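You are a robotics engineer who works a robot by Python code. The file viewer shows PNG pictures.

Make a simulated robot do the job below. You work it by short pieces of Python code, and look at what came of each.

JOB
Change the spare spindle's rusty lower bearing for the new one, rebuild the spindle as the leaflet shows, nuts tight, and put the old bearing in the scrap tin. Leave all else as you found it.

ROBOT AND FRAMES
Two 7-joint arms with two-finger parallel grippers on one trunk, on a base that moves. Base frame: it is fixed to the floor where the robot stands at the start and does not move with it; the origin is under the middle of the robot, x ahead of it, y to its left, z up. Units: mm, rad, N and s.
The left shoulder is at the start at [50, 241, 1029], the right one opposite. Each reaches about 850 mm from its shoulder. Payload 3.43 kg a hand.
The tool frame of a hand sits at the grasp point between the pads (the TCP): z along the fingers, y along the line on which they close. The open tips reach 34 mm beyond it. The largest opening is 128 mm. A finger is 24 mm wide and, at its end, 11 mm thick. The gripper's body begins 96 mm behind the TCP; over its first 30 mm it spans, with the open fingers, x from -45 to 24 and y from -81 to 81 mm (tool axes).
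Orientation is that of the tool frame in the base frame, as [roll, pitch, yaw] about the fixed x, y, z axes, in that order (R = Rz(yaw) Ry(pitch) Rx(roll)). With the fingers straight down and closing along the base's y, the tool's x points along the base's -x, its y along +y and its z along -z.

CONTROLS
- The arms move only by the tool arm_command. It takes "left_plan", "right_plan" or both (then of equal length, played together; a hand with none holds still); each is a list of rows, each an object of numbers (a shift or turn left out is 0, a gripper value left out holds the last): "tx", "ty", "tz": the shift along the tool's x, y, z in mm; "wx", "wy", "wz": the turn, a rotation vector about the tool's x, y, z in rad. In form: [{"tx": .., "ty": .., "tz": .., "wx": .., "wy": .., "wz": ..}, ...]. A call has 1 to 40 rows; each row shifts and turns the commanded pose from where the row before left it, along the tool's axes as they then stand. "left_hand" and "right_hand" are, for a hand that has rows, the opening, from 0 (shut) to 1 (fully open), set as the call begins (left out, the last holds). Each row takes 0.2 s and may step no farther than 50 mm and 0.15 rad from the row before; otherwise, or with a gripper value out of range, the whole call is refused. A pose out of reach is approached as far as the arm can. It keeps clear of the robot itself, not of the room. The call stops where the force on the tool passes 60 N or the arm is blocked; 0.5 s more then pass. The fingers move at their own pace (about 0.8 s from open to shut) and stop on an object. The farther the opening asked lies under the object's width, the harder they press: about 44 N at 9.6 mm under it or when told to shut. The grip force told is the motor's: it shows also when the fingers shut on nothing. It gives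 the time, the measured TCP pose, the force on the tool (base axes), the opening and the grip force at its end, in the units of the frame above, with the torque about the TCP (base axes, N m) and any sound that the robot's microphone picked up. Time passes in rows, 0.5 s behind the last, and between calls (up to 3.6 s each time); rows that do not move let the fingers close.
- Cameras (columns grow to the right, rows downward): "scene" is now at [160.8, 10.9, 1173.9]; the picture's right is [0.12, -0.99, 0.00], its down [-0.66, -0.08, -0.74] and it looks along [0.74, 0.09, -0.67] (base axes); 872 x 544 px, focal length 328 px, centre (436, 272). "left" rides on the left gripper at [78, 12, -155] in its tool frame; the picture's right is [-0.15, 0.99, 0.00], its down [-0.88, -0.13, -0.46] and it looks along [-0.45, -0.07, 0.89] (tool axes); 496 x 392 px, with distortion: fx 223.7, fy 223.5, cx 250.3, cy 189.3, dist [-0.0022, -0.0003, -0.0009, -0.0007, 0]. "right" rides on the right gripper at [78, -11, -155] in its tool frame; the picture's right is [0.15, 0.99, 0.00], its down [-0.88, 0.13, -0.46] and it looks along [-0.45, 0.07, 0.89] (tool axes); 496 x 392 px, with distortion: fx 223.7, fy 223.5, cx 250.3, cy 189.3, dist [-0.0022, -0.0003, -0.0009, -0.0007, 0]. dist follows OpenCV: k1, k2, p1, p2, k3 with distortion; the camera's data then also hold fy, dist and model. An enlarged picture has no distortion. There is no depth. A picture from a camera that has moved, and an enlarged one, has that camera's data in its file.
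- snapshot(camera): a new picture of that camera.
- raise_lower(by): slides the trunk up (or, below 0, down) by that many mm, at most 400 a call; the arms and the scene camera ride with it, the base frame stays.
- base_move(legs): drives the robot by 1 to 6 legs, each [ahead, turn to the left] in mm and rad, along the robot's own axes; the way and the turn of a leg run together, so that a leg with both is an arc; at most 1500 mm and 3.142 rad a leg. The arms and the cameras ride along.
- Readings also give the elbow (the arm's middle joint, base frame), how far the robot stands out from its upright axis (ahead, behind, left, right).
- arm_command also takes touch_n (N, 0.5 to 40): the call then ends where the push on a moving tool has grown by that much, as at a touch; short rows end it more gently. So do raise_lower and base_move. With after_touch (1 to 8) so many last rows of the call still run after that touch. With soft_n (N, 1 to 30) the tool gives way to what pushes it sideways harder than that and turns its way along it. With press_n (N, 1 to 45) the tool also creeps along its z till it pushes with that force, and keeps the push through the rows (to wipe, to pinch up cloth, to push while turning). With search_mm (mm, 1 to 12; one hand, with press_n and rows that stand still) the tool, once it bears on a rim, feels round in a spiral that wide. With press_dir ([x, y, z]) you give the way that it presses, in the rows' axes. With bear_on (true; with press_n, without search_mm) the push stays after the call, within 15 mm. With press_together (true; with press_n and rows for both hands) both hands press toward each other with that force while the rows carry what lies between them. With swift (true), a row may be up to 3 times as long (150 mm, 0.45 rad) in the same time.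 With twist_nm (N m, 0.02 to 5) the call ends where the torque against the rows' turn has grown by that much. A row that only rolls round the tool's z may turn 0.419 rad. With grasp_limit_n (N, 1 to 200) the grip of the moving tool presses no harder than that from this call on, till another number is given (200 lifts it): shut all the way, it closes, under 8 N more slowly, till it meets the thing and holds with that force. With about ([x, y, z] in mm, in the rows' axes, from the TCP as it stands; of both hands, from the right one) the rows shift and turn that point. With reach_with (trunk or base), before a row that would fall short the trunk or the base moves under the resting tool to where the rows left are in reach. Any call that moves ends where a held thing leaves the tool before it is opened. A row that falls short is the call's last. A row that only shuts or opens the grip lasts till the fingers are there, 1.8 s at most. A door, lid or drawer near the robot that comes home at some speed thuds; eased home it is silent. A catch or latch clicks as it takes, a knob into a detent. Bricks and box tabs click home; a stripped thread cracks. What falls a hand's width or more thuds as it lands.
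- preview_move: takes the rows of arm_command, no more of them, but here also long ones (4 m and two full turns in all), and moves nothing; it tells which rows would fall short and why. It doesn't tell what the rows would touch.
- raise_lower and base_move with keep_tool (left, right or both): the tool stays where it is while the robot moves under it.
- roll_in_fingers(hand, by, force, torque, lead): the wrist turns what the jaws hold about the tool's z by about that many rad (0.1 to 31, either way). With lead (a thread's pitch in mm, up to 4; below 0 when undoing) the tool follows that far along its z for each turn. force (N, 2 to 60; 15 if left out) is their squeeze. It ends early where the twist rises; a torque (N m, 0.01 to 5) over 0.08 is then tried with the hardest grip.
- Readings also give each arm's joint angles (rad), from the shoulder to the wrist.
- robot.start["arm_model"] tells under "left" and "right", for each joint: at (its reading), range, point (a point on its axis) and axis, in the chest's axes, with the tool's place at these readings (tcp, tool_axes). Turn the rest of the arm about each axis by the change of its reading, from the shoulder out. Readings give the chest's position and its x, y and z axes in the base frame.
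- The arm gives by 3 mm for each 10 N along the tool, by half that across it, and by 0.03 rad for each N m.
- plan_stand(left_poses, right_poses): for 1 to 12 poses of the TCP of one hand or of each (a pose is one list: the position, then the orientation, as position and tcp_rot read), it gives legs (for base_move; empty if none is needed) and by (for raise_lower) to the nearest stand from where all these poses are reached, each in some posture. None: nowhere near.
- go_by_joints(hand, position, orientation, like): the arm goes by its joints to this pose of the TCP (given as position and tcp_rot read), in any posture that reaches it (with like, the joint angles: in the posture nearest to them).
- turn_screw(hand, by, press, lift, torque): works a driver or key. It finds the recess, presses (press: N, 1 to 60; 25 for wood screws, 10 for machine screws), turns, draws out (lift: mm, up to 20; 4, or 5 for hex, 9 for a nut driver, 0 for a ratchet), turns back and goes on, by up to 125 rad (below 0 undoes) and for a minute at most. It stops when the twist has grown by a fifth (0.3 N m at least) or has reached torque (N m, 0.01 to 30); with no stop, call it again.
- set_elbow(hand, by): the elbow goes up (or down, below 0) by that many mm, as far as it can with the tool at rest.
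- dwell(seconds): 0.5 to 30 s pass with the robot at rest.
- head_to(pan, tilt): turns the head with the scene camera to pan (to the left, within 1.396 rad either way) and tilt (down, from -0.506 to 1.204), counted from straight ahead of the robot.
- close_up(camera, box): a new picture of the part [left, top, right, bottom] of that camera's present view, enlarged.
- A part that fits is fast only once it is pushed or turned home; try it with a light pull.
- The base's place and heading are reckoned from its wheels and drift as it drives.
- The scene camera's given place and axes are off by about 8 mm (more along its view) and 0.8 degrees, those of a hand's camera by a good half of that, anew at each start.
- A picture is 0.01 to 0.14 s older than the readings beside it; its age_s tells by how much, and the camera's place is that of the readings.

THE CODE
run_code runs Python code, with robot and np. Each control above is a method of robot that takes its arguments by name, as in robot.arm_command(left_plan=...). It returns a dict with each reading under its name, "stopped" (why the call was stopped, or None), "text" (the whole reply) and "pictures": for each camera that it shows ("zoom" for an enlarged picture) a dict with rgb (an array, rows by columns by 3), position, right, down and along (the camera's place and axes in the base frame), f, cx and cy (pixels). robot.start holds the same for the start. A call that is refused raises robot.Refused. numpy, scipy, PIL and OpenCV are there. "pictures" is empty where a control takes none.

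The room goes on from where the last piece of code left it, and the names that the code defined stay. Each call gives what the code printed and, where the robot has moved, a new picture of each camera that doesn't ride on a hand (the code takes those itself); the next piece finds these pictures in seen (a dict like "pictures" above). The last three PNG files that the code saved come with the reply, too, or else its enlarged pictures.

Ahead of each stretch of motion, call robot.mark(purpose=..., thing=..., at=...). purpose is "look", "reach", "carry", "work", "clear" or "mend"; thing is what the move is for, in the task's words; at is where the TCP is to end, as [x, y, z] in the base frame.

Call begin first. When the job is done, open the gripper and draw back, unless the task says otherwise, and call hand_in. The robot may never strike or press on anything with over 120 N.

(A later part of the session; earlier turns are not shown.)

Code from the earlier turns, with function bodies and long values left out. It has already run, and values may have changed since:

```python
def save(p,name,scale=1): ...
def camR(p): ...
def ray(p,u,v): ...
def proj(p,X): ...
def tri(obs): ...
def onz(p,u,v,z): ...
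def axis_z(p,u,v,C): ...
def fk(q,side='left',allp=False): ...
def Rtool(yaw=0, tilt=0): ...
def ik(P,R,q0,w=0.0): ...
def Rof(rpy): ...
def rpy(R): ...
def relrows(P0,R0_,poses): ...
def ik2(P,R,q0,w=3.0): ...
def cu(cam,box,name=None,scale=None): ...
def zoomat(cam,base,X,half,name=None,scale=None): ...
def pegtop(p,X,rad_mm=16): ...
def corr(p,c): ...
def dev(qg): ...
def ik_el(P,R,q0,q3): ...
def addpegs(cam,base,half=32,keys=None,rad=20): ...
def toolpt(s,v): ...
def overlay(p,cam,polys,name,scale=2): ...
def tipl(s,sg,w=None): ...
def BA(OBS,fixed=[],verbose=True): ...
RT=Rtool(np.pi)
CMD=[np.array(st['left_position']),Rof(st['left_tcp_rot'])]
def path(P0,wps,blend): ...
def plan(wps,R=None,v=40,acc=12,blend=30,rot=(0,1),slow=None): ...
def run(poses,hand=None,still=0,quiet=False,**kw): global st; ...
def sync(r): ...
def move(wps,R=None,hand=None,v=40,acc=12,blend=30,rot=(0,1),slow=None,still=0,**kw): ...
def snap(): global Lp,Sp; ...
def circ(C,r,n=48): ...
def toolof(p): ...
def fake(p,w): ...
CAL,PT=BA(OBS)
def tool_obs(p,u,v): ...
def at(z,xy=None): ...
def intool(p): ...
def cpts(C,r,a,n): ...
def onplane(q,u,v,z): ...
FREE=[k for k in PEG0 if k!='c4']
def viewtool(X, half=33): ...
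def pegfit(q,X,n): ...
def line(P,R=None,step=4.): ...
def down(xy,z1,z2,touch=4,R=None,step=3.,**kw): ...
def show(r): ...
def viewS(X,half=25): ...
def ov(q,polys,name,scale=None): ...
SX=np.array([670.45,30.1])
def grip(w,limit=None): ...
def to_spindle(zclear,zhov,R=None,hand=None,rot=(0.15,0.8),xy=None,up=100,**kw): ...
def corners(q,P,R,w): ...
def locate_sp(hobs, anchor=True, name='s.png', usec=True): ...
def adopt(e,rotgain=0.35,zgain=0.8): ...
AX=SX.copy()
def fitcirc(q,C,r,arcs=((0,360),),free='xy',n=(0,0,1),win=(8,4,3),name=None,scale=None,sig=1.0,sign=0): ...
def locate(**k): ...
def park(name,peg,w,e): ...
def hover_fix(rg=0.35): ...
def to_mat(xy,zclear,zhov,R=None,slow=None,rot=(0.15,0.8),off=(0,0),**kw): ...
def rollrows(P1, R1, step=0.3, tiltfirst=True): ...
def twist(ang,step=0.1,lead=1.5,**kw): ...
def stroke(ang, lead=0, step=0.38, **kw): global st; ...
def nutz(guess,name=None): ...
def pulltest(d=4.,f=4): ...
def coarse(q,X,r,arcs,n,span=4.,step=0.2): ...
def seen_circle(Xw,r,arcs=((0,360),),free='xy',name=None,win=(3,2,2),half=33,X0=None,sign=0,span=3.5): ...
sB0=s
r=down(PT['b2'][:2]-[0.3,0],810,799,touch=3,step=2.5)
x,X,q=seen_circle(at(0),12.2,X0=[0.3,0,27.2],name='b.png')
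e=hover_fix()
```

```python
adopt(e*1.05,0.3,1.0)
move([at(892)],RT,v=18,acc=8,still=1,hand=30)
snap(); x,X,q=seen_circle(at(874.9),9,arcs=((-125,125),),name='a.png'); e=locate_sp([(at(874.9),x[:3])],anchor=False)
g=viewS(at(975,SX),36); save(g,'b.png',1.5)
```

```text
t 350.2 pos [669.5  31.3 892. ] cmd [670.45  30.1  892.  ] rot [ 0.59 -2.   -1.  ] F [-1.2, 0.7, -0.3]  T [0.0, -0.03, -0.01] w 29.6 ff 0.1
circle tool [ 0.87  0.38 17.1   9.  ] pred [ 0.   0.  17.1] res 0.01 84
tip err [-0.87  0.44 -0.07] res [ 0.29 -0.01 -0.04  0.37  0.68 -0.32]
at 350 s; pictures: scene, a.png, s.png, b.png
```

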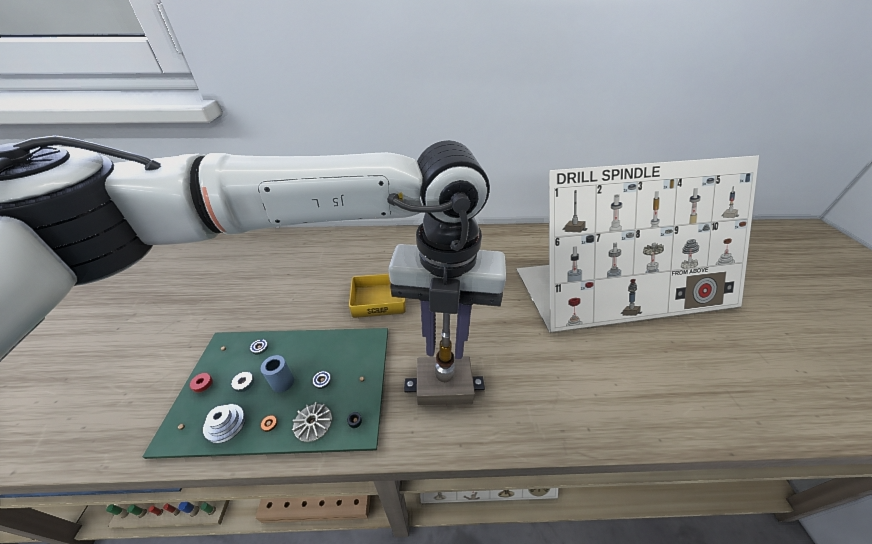

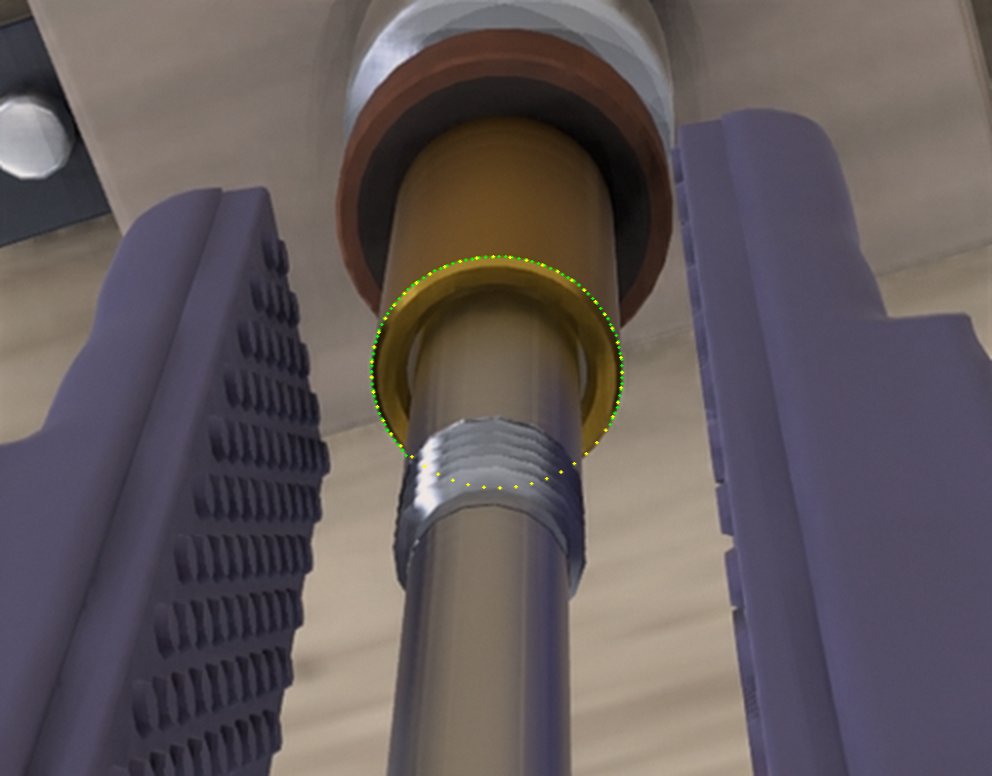

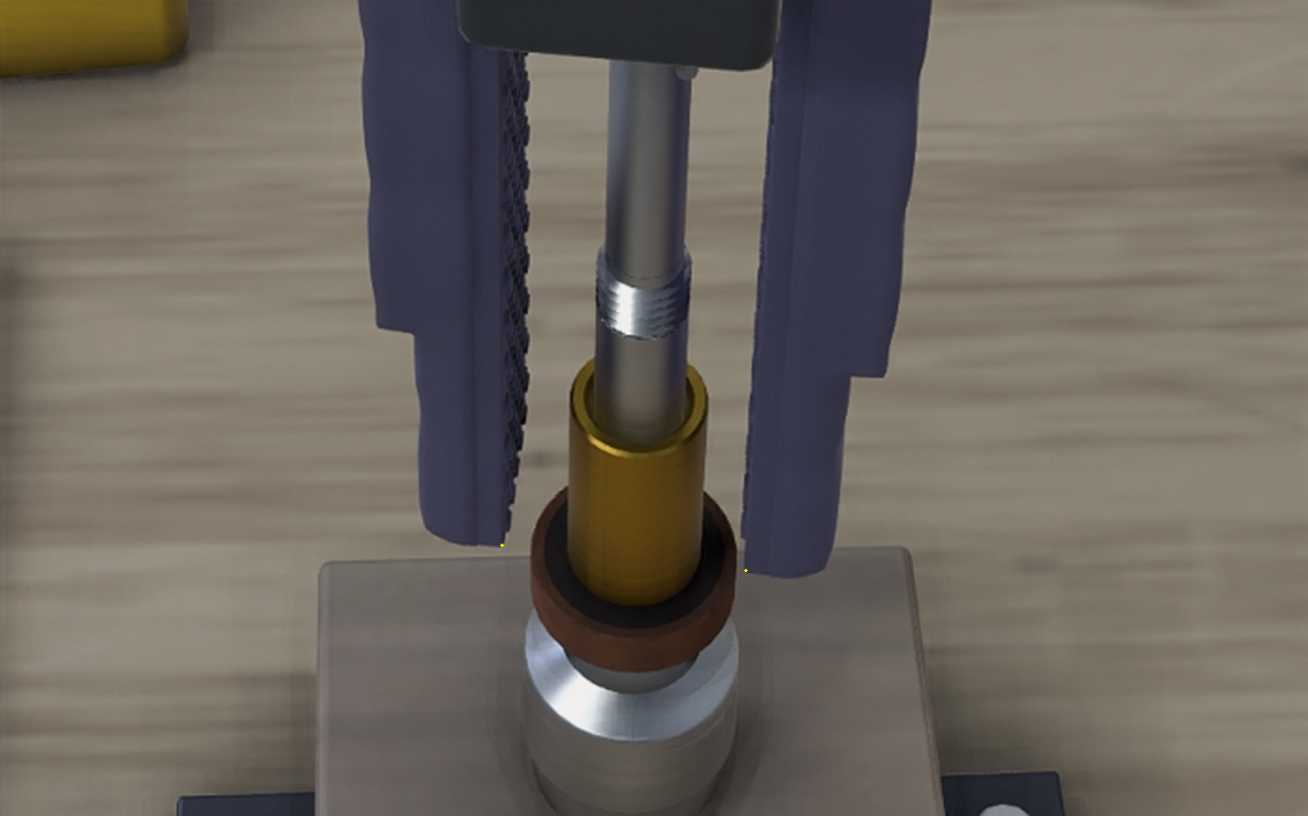

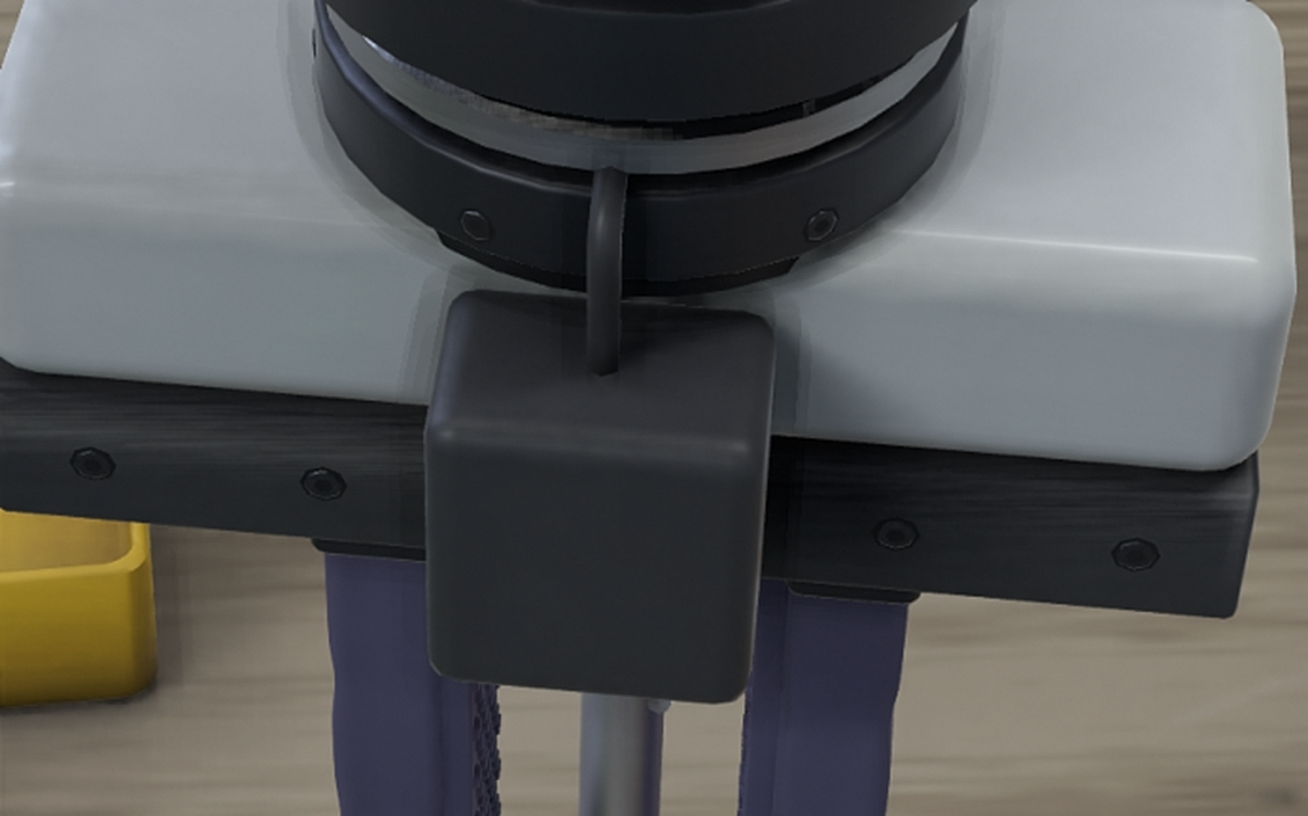

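```python
adopt(e*0.6,0.3,1.0)
move([at(892)],RT,hand=0,grasp_limit_n=18,still=3)
CMD[0][1]+=0.8
robot.mark(purpose='carry',thing='brass sleeve',at=at(818,PT['b1'][:2]).tolist())
r=to_mat(PT['b1'],1020,842,slow=[(0,66,11),(66,125,20)])
snap(); e=locate(); x,X,q=seen_circle(at(0),9,X0=[0.3,0,17.1],name='a.png',arcs=((-70,70),(110,250)))
q=viewtool([0,0,50],45); save(q,'b.png',2)
s=viewS(at(845,SX),28); sB1=s
ov(s,[circ(at(841.3),14),circ(at(833.3),14),circ(at(841.3),12.2)],'s.png')
```

```text
t 352.2 pos [671.3  31.  893.3] cmd [670.45  30.1  892.  ] rot [0.59 0.   1.  ] F [-0.4, 0.5, 0.1] [0.18, 0.12, 0.09] T [0.01, -0.02, 0.01] w 17.0 ff 14.6
t 356.6 pos [658.6 172.2 840.8] cmd [657.71 170.36 842.  ] rot [ 0.59 -0.   -1.  ] F [-0.4, 0.4, -0.6]  T [0.01, 0.02, -0.01] w 17.0 ff 14.3
locate [] tip err [0. 0. 0.] rot mrad [0. 0. 0.] maxres None
circle tool [-0.41 -0.1  17.1   9.  ] pred [ 0.3  0.  17.1] res 0.49 86
at 357 s; pictures: scene, a.png, b.png, s.png
```

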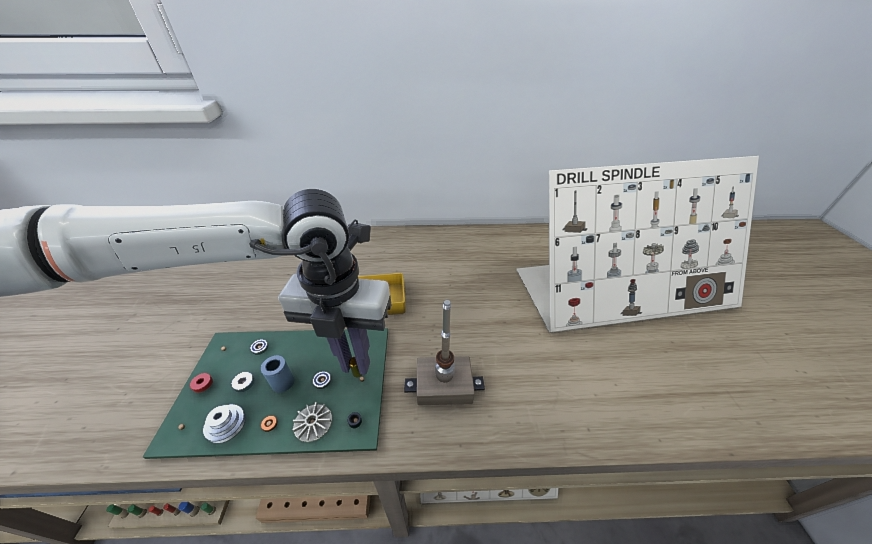

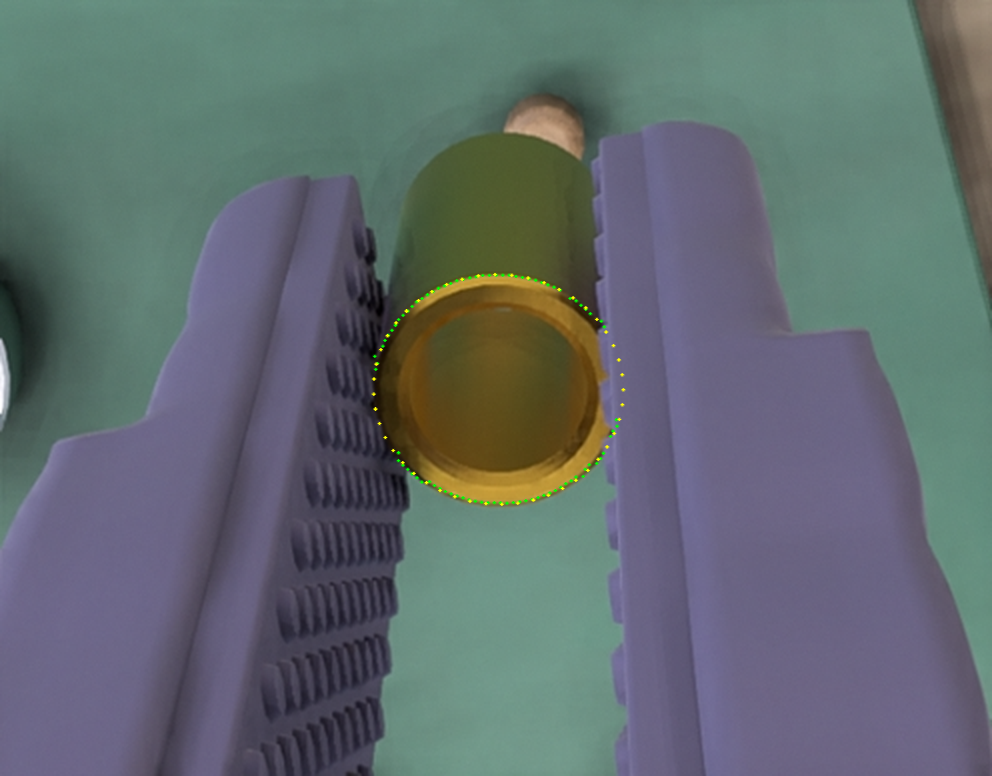

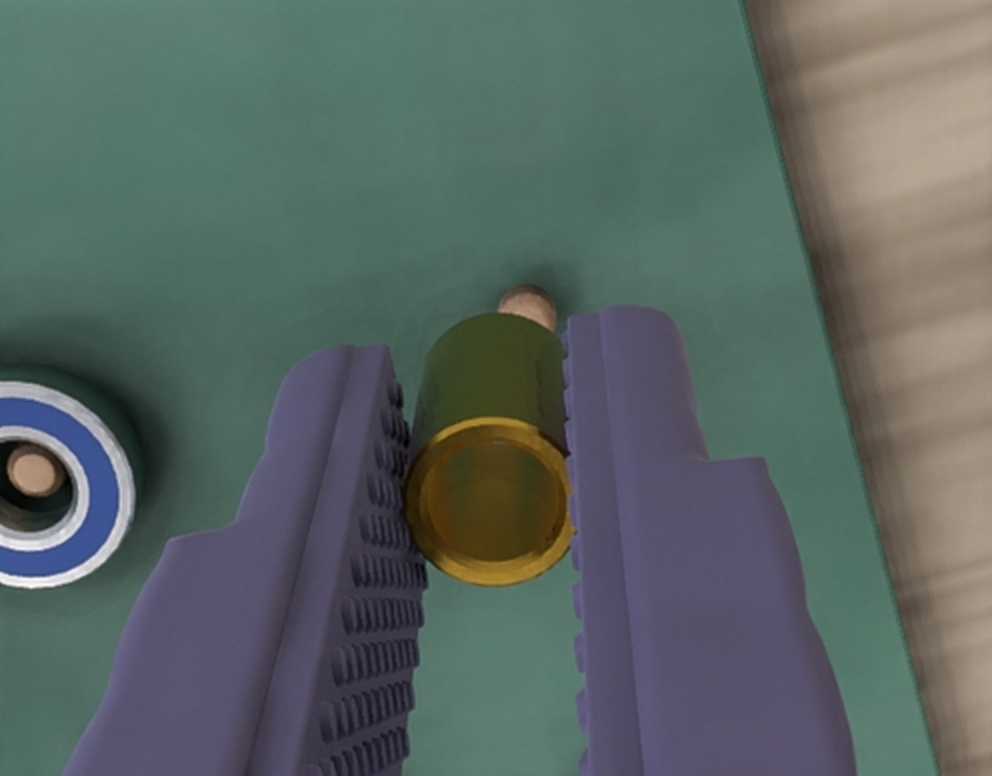

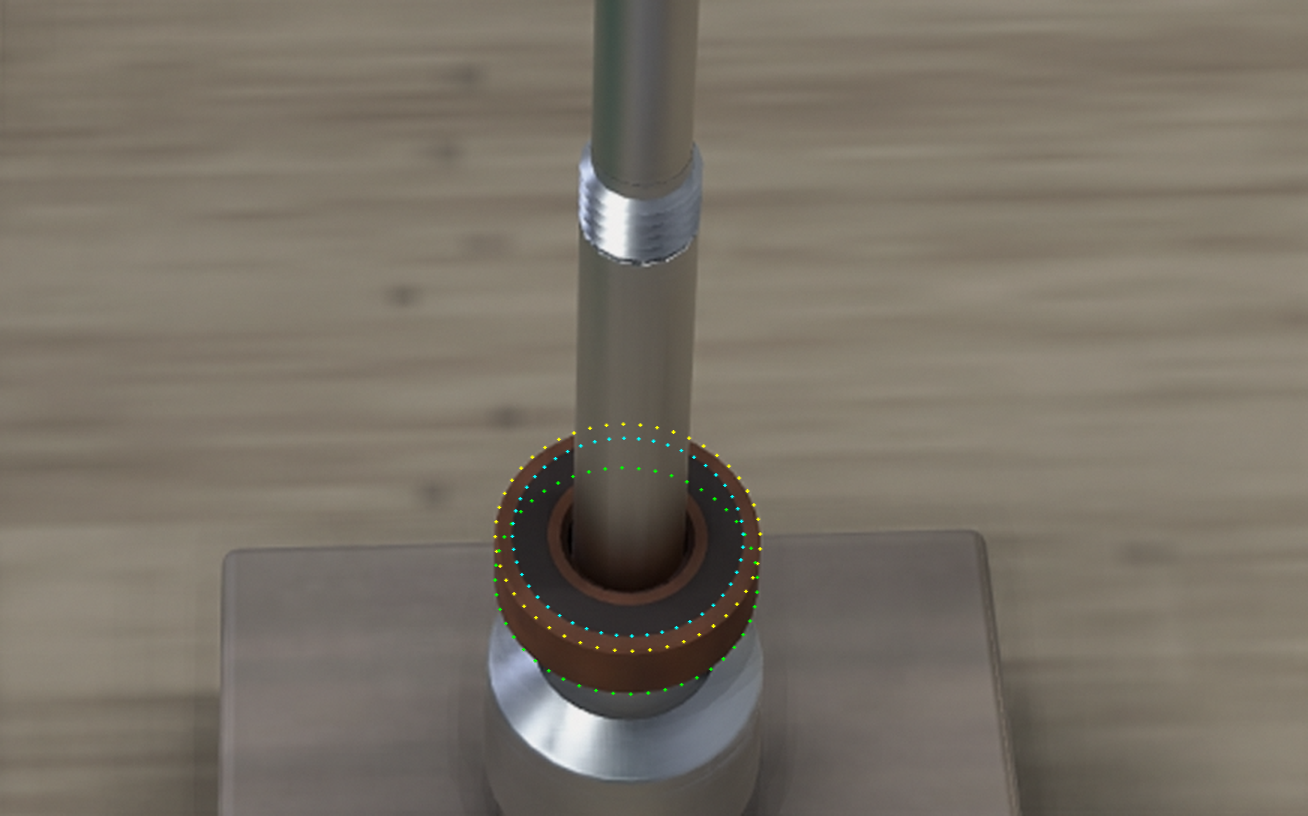

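```python
FREE.remove('b1'); FREE.append('b2'); e=locate(); FREE.remove('b2')
X=CMD[1].T@(PT['b1']-CMD[0]); q=viewtool(X); xx=fitcirc(q,onz(viewtool([0,0,50],45),528/2,313/2,X[2]+0.7),3.5,arcs=((-80,100),),win=(4,3,2),name='b.png'); print(xx,X)
ep=PT['b1']-(CMD[0]+CMD[1]@xx[0][:3]); print(ep)
xb=fitcirc(viewtool([0,0,50],45),[0,0,50.3],9,arcs=((-60,60),),win=(6,3,2)); print('sleeve bottom in tool',xb)
```

```text
locate [] tip err [0. 0. 0.] rot mrad [0. 0. 0.] maxres None
(array([-0.21,  3.23, 71.44,  3.5 ]), 0.2852478392633565, 54) [-0.   -0.   70.74]
[0.21 3.23 0.7 ]
sleeve bottom in tool (array([-0.76, -0.04, 50.3 ,  9.  ]), 0.004957414791081393, 40)
at 357 s; pictures: t.png, b.png
```

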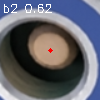

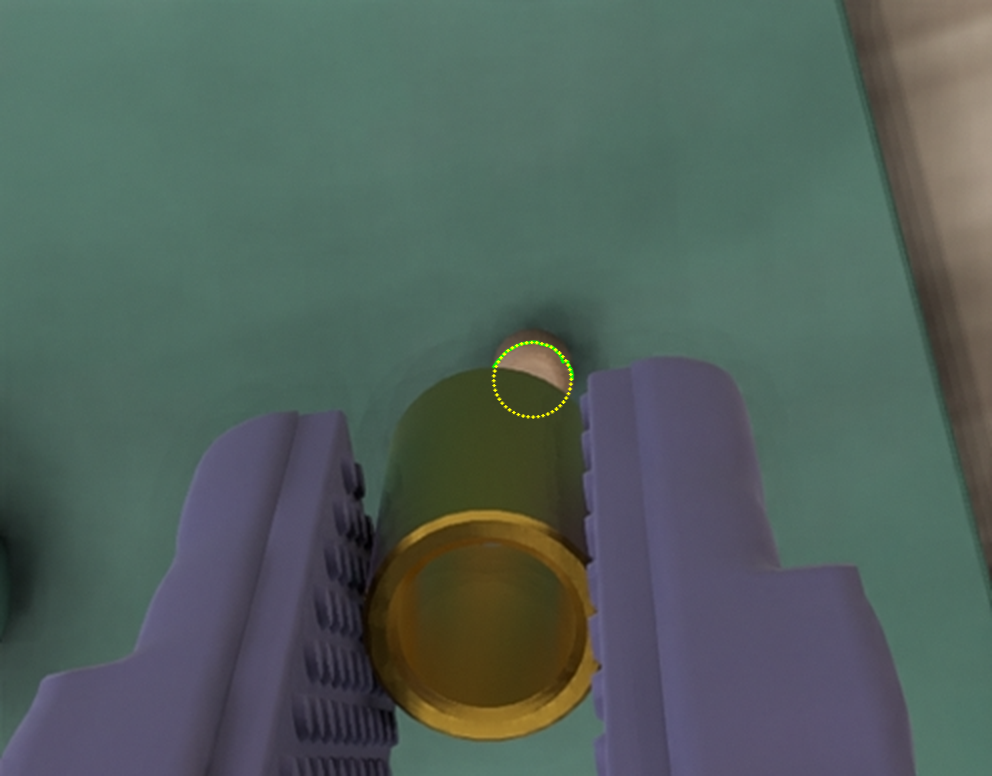

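```python
adopt(np.array([0.0,3.1,-0.5]),0.3,0.5)
r=down(PT['b1'][:2]+[0.7,0],826,815,touch=3,step=2.5)
snap(); q=viewtool([0,0,35],45); save(q,'b.png',2)
assert r['stopped'] and 815.5<CMD[0][2]<820.5
park('brass sleeve','b1',30,np.array([0,0.7,0]))
robot.mark(purpose='reach',thing='rusty lower bearing',at=at(870).tolist())
to_spindle(1005,938,R=RT,hand=40,xy=AX+[0,1.5])
e=hover_fix()
```

```text
t 359.2 pos [658.  167.9 818.5] cmd [658.41 170.36 818.5 ] rot [0.59 0.   1.  ] F [0.7, -0.8, 0.5]  T [0.0, -0.02, 0.02] w 17.0 ff 14.5
    ["stopped in row 9 (left hand): the force on the tool changed by as much as was asked; the commanded pose now lies on the row's line, as far along as the tool got"]
t 359.8 pos [657.9 168.  818.5] cmd [658.41 170.85 818.5 ] rot [0.59 0.   1.  ] F [-0.5, -0.3, -0.7] [0.05, 0.19, 0.26] T [0.02, 0.0, 0.0] w 30.0 ff 0.0
t 362.8 pos [671.5  26.5 938.3] cmd [670.45  31.6  938.  ] rot [0.59 0.   1.  ] F [-0.7, 0.1, 0.0]  T [0.03, -0.02, 0.02] w 40.1 ff 0.1
circle tool [  3.89  -1.73 -24.8    4.  ] pred [  0.    1.5 -24.8] res 0.60 57
anchor [ 0.   -0.   -0.07] 0.01 120
tip err [-2.3  -3.96  2.9 ] res [-1.7   0.48 -3.49  0.15 -2.35 -0.56]
at 363 s; pictures: scene, b.png, a.png, s.png
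```

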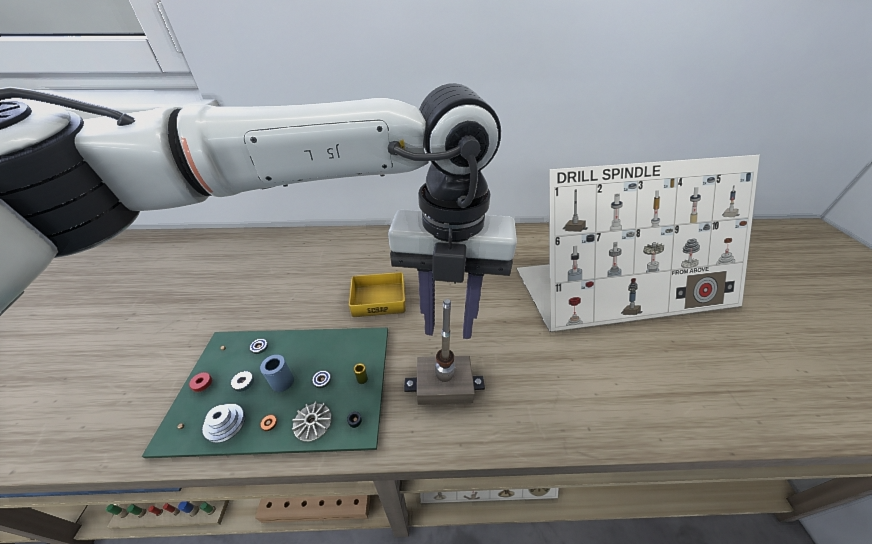

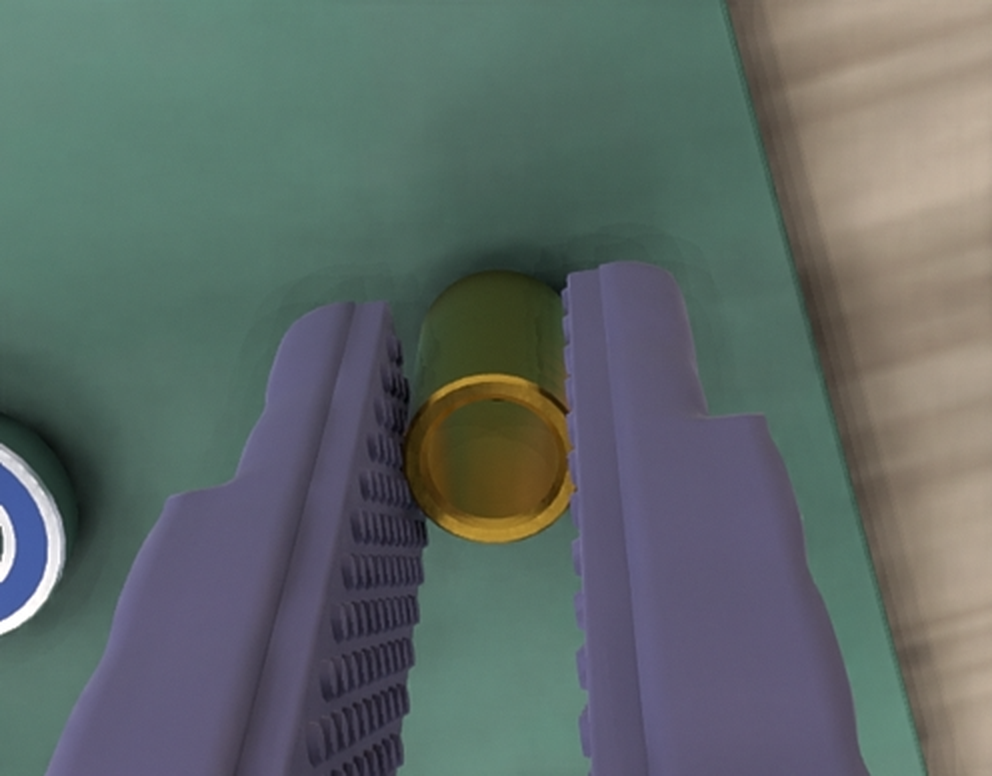

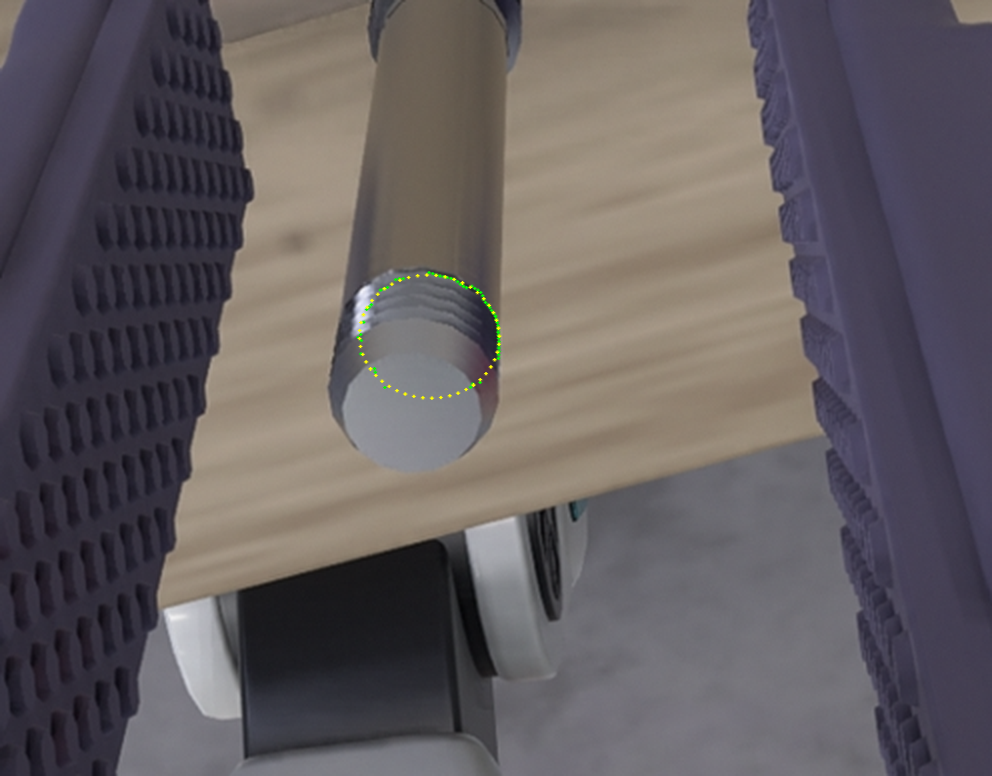

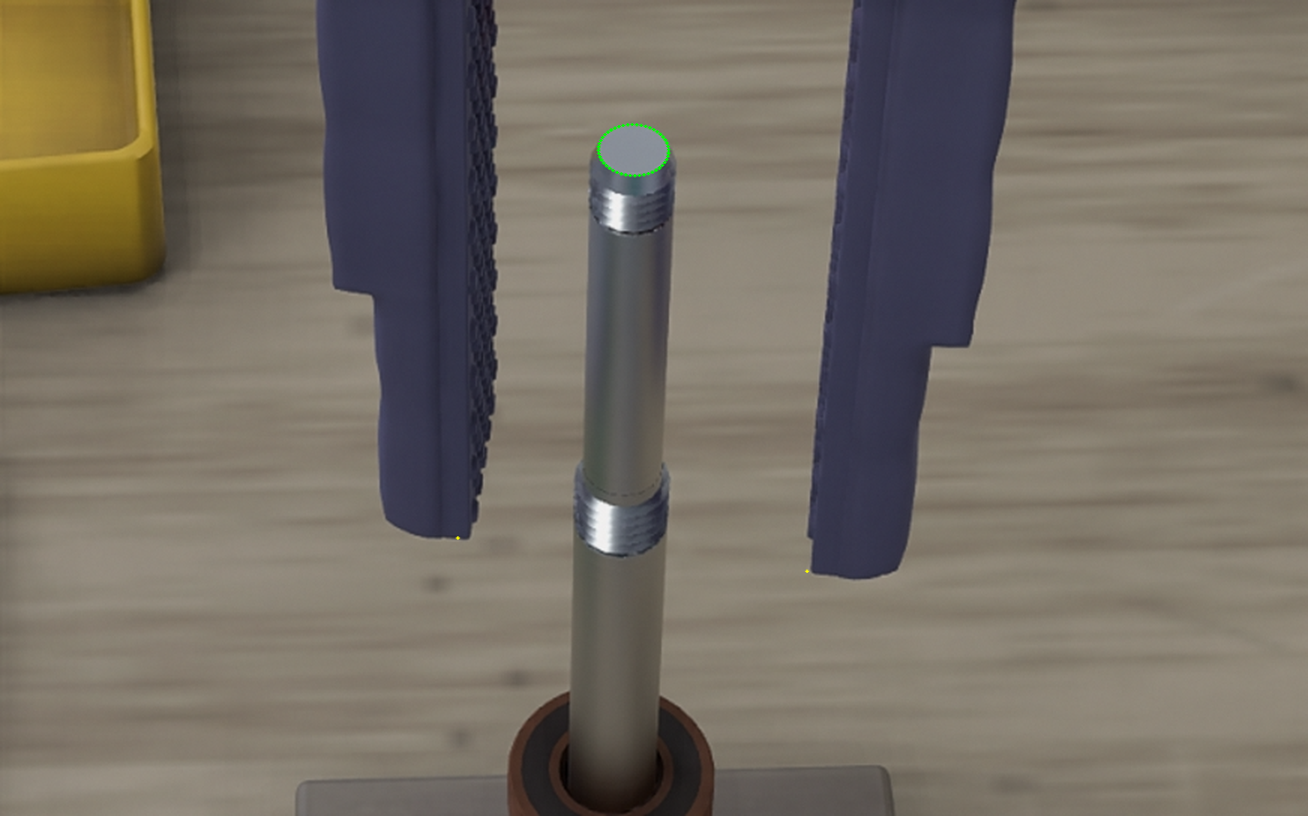

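```python
def hover_fix(span=6.5):
    snap(); x,X,q=seen_circle(PT['tip'],4,name='a.png',span=span)
    return locate_sp([(PT['tip'],x[:3])])
e=hover_fix()
tn=viewS(np.array([835,190,775.]),32); save(tn,'b.png',1.5)
```

```text
circle tool [ -0.9   -3.57 -24.8    4.  ] pred [  0.    1.5 -24.8] res 0.24 114
anchor [ 0.   -0.01 -0.07] 0.01 120
tip err [ 0.51 -4.83 -0.68] res [ 0.47 -0.11  0.11  0.15  0.58 -0.14]
at 363 s; pictures: a.png, s.png, b.png
```

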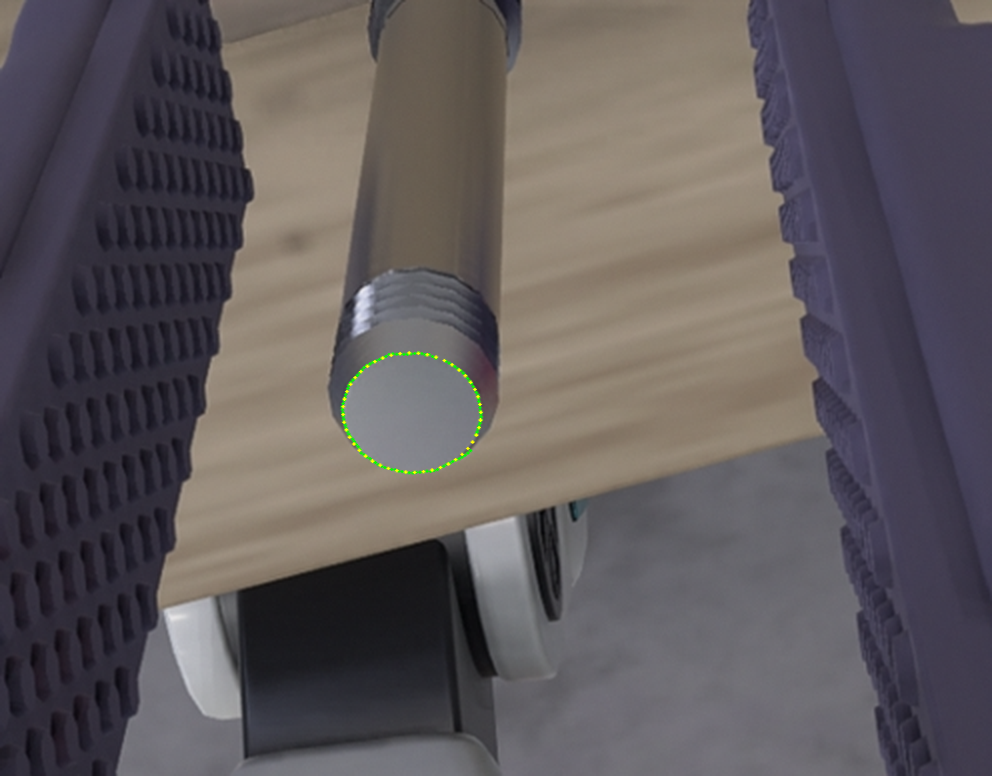

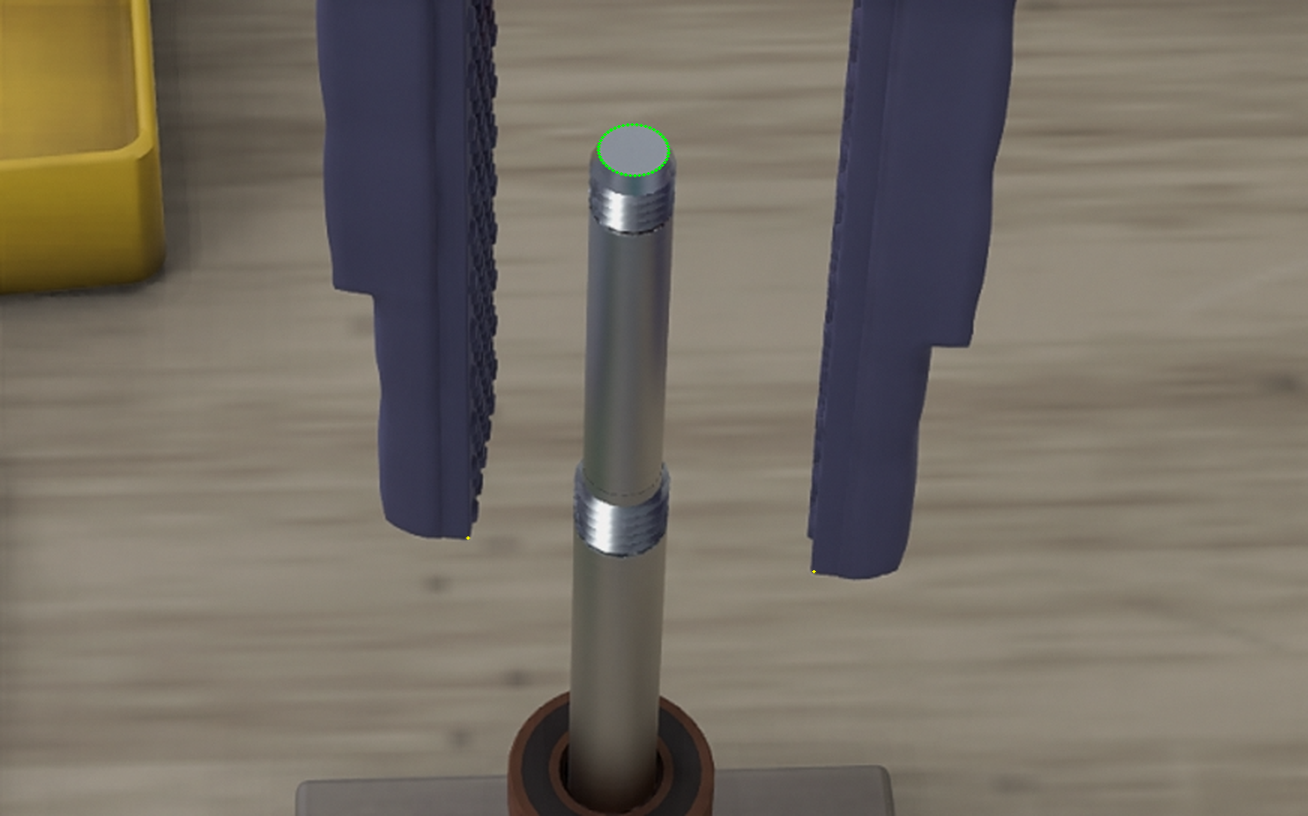

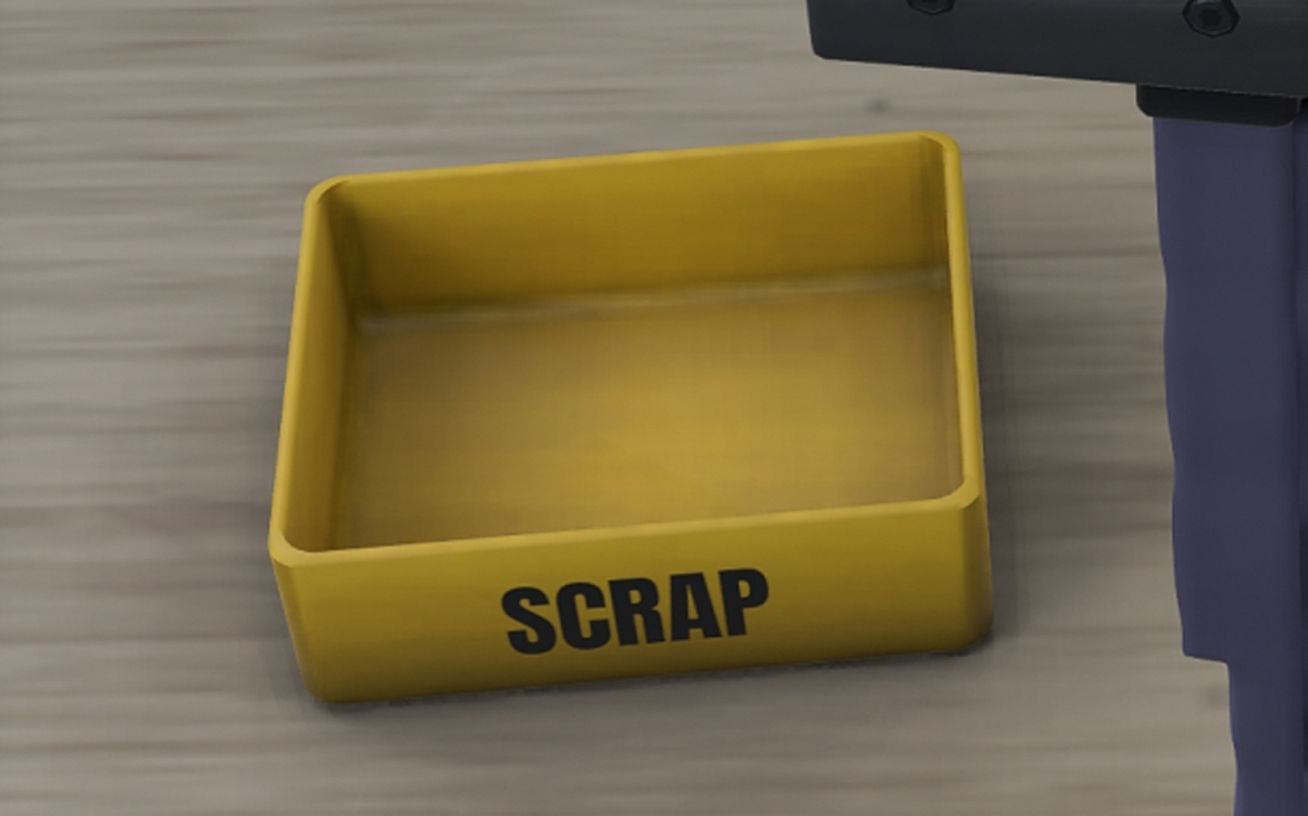

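```python
print([onz(tn,u/1.5,v/1.5,761) for u,v in [(308,704),(995,650)]]); RIM=np.array([onz(tn,u/1.5,v/1.5,793) for u,v in [(267,567),(982,505),(958,129),(308,179)]]); print(RIM,RIM.mean(0))
adopt(e*1.0,0.3,1.0)
move([at(881)],RT,v=20,acc=8)
snap(); x,X,q=seen_circle(at(841.3),12.2,arcs=((-140,140),)); e=locate_sp([(at(841.3),x[:3])],anchor=False)
adopt(e*0.85,0.2,0.9)
r=down(AX,876,870.3,touch=3,step=1.5)
snap(); x,X,q=seen_circle(at(841.3),12.2,arcs=((-140,140),),name='a.png'); e=locate_sp([(at(841.3),x[:3])],anchor=False)
```

```text
[array([793.94, 230.53, 761.  ]), array([818.17, 124.25, 761.  ])]
[[793.85 231.46 793.  ]
 [819.88 124.72 793.  ]
 [906.79 145.58 793.  ]
 [880.92 252.68 793.  ]] [850.36 188.61 793.  ]
t 364.2 pos [670.5  31.3 882. ] cmd [670.45  30.1  881.  ] rot [0.59 0.   1.  ] F [0.9, -0.5, 0.2]  T [0.02, -0.01, 0.0] w 40.1 ff 0.0
circle tool [-0.19  0.88 39.7  12.2 ] pred [ 0.   0.  39.7] res 0.26 91
tip err [-0.26  0.98 -1.15] res [ 0.14 -0.14  0.13 -0.05  0.35 -0.28]
t 365.5 pos [669.7  30.4 871.5] cmd [670.45  30.1  870.3 ] rot [0.59 0.   1.  ] F [-0.4, -0.7, -0.2]  T [-0.02, -0.03, 0.02] w 40.1 ff 0.1
circle tool [-0.6  -0.01 29.   12.2 ] pred [ 0.  0. 29.] res 0.25 91
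tip err [ 0.86 -0.06  0.67] res [ 0.02 -0.07 -0.02  0.5   0.02 -0.35]
at 366 s; pictures: scene, a.png, s.png
```

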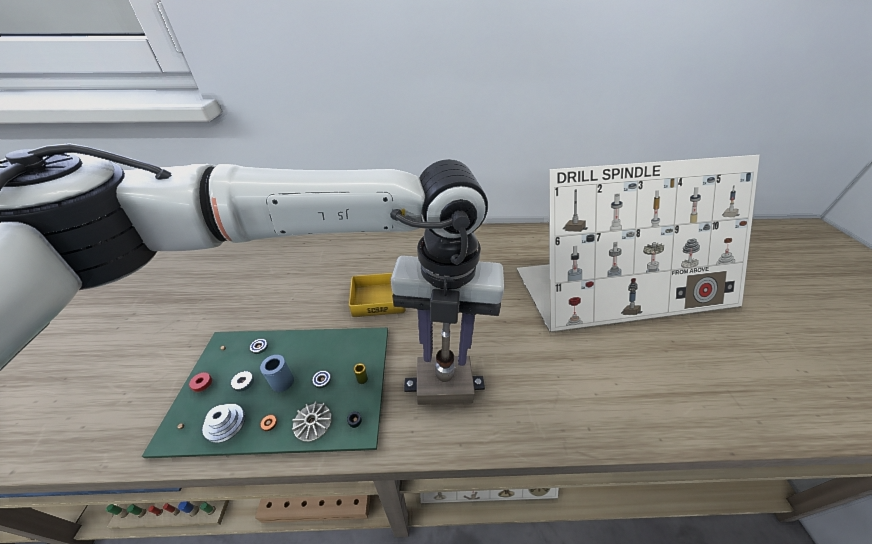

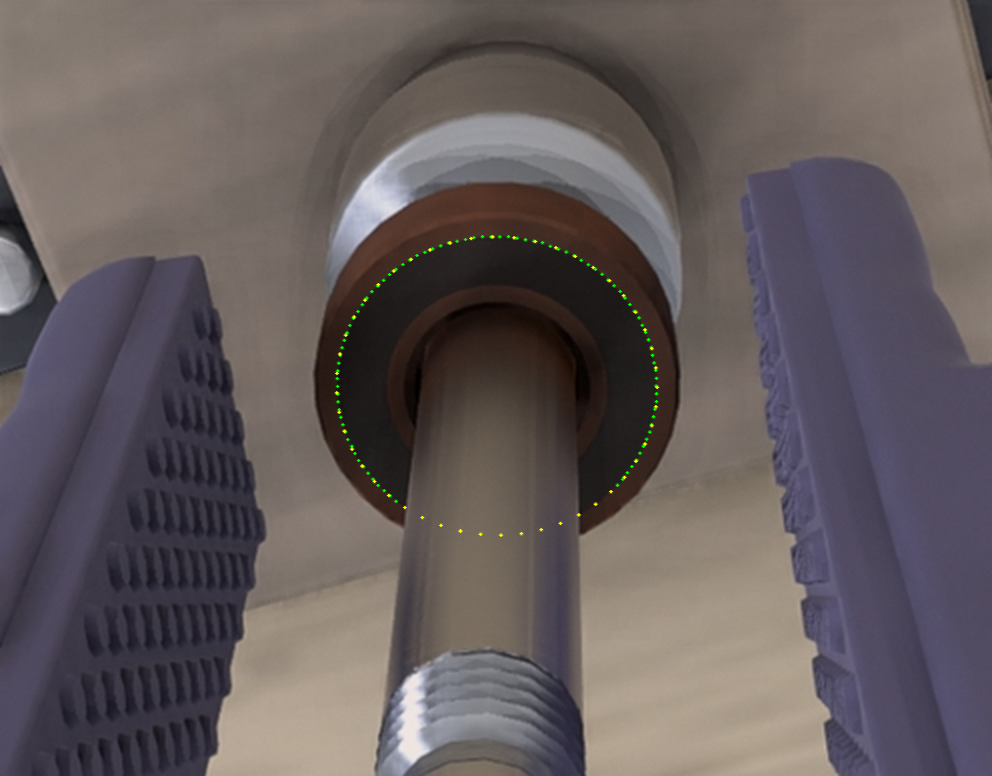

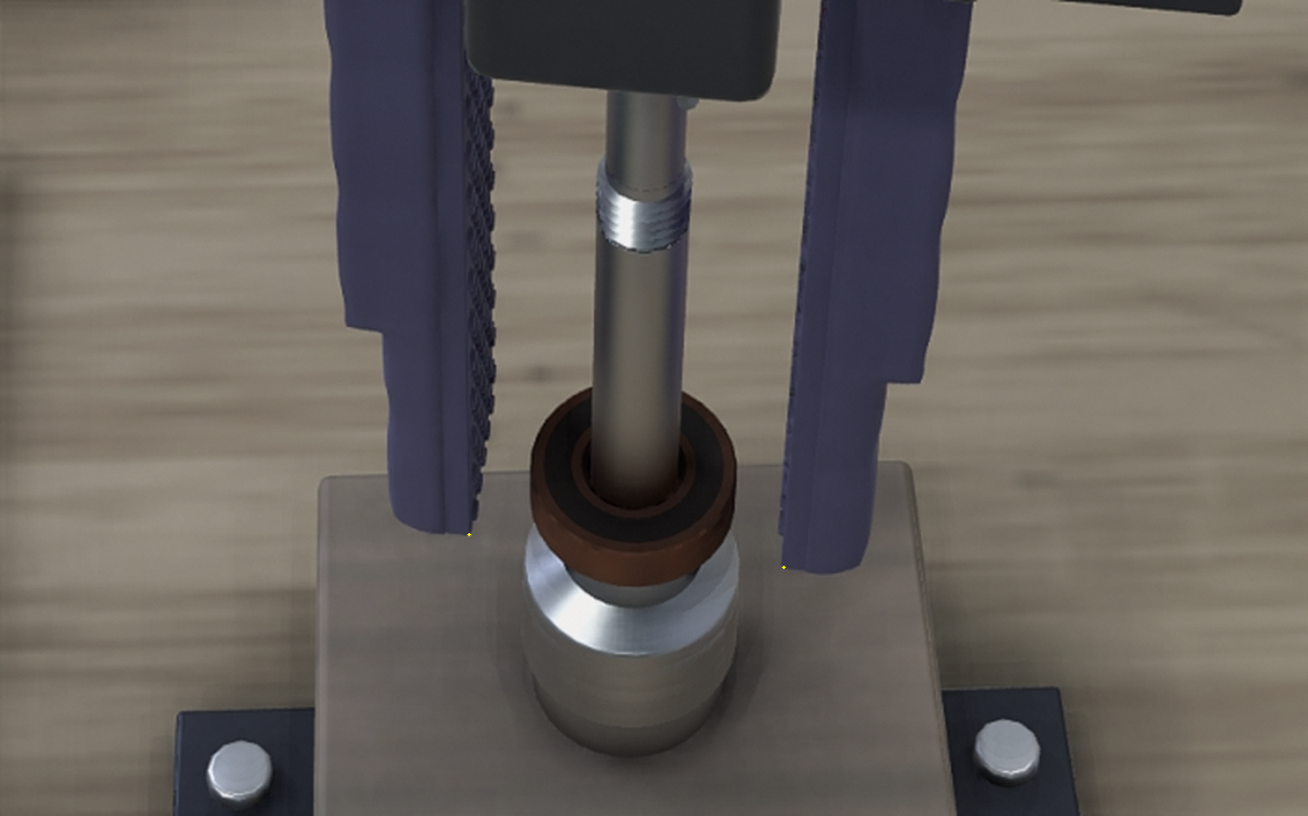

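```python
adopt(e*0.9,0.2,1.0)
r=run(line(at(869.7),RT,0.8),touch_n=3)
grip(0,25)
robot.mark(purpose='carry',thing='rusty lower bearing',at=[837,185,801])
free,P0=pulltest(6,10); print(free)
snap(); x,X,q=seen_circle(at(0),12.2,X0=[0,0,28.4],arcs=((-140,140),),name='a.png')
s=viewS(at(845,SX),28); save(s,'s.png',1.5)
RTIN=Rtool(np.pi+0.24)
ps=plan([at(1028),(837,185,1000),(837,185,815)],RTIN,blend=[22,90],v=45,rot=(0.3,0.8))
print(robot.preview_move(left_plan=relrows(*CMD,ps+[(np.array([837,185,798.]),RTIN)]))['text'])
```

```text
t 366.2 pos [669.7  29.4 870.1] cmd [670.45  30.1  869.7 ] rot [ 0.59 -2.    1.  ] F [-0.1, 0.2, -0.2]  T [0.04, 0.01, 0.03] w 40.1 ff 0.0
t 367.6 pos [669.8  29.6 869.9] cmd [670.45  30.1  869.7 ] rot [ 0.59 -2.    1.  ] F [0.1, 0.0, -0.2] [0.17, 0.12, -0.24] T [0.02, -0.01, 0.01] w 27.1 ff 25.9
t 368.7 pos [670.6  31.3 876.5] cmd [670.45  30.1  875.7 ] rot [ 0.59 -2.    1.  ] F [0.1, 0.1, 0.0]  T [0.0, 0.01, 0.01] w 27.1 ff 25.8
True
circle tool [ 0.04 -0.11 28.4  12.2 ] pred [ 0.   0.  28.4] res 0.24 92
every row is in reach
at 369 s; pictures: scene, a.png, s.png
```

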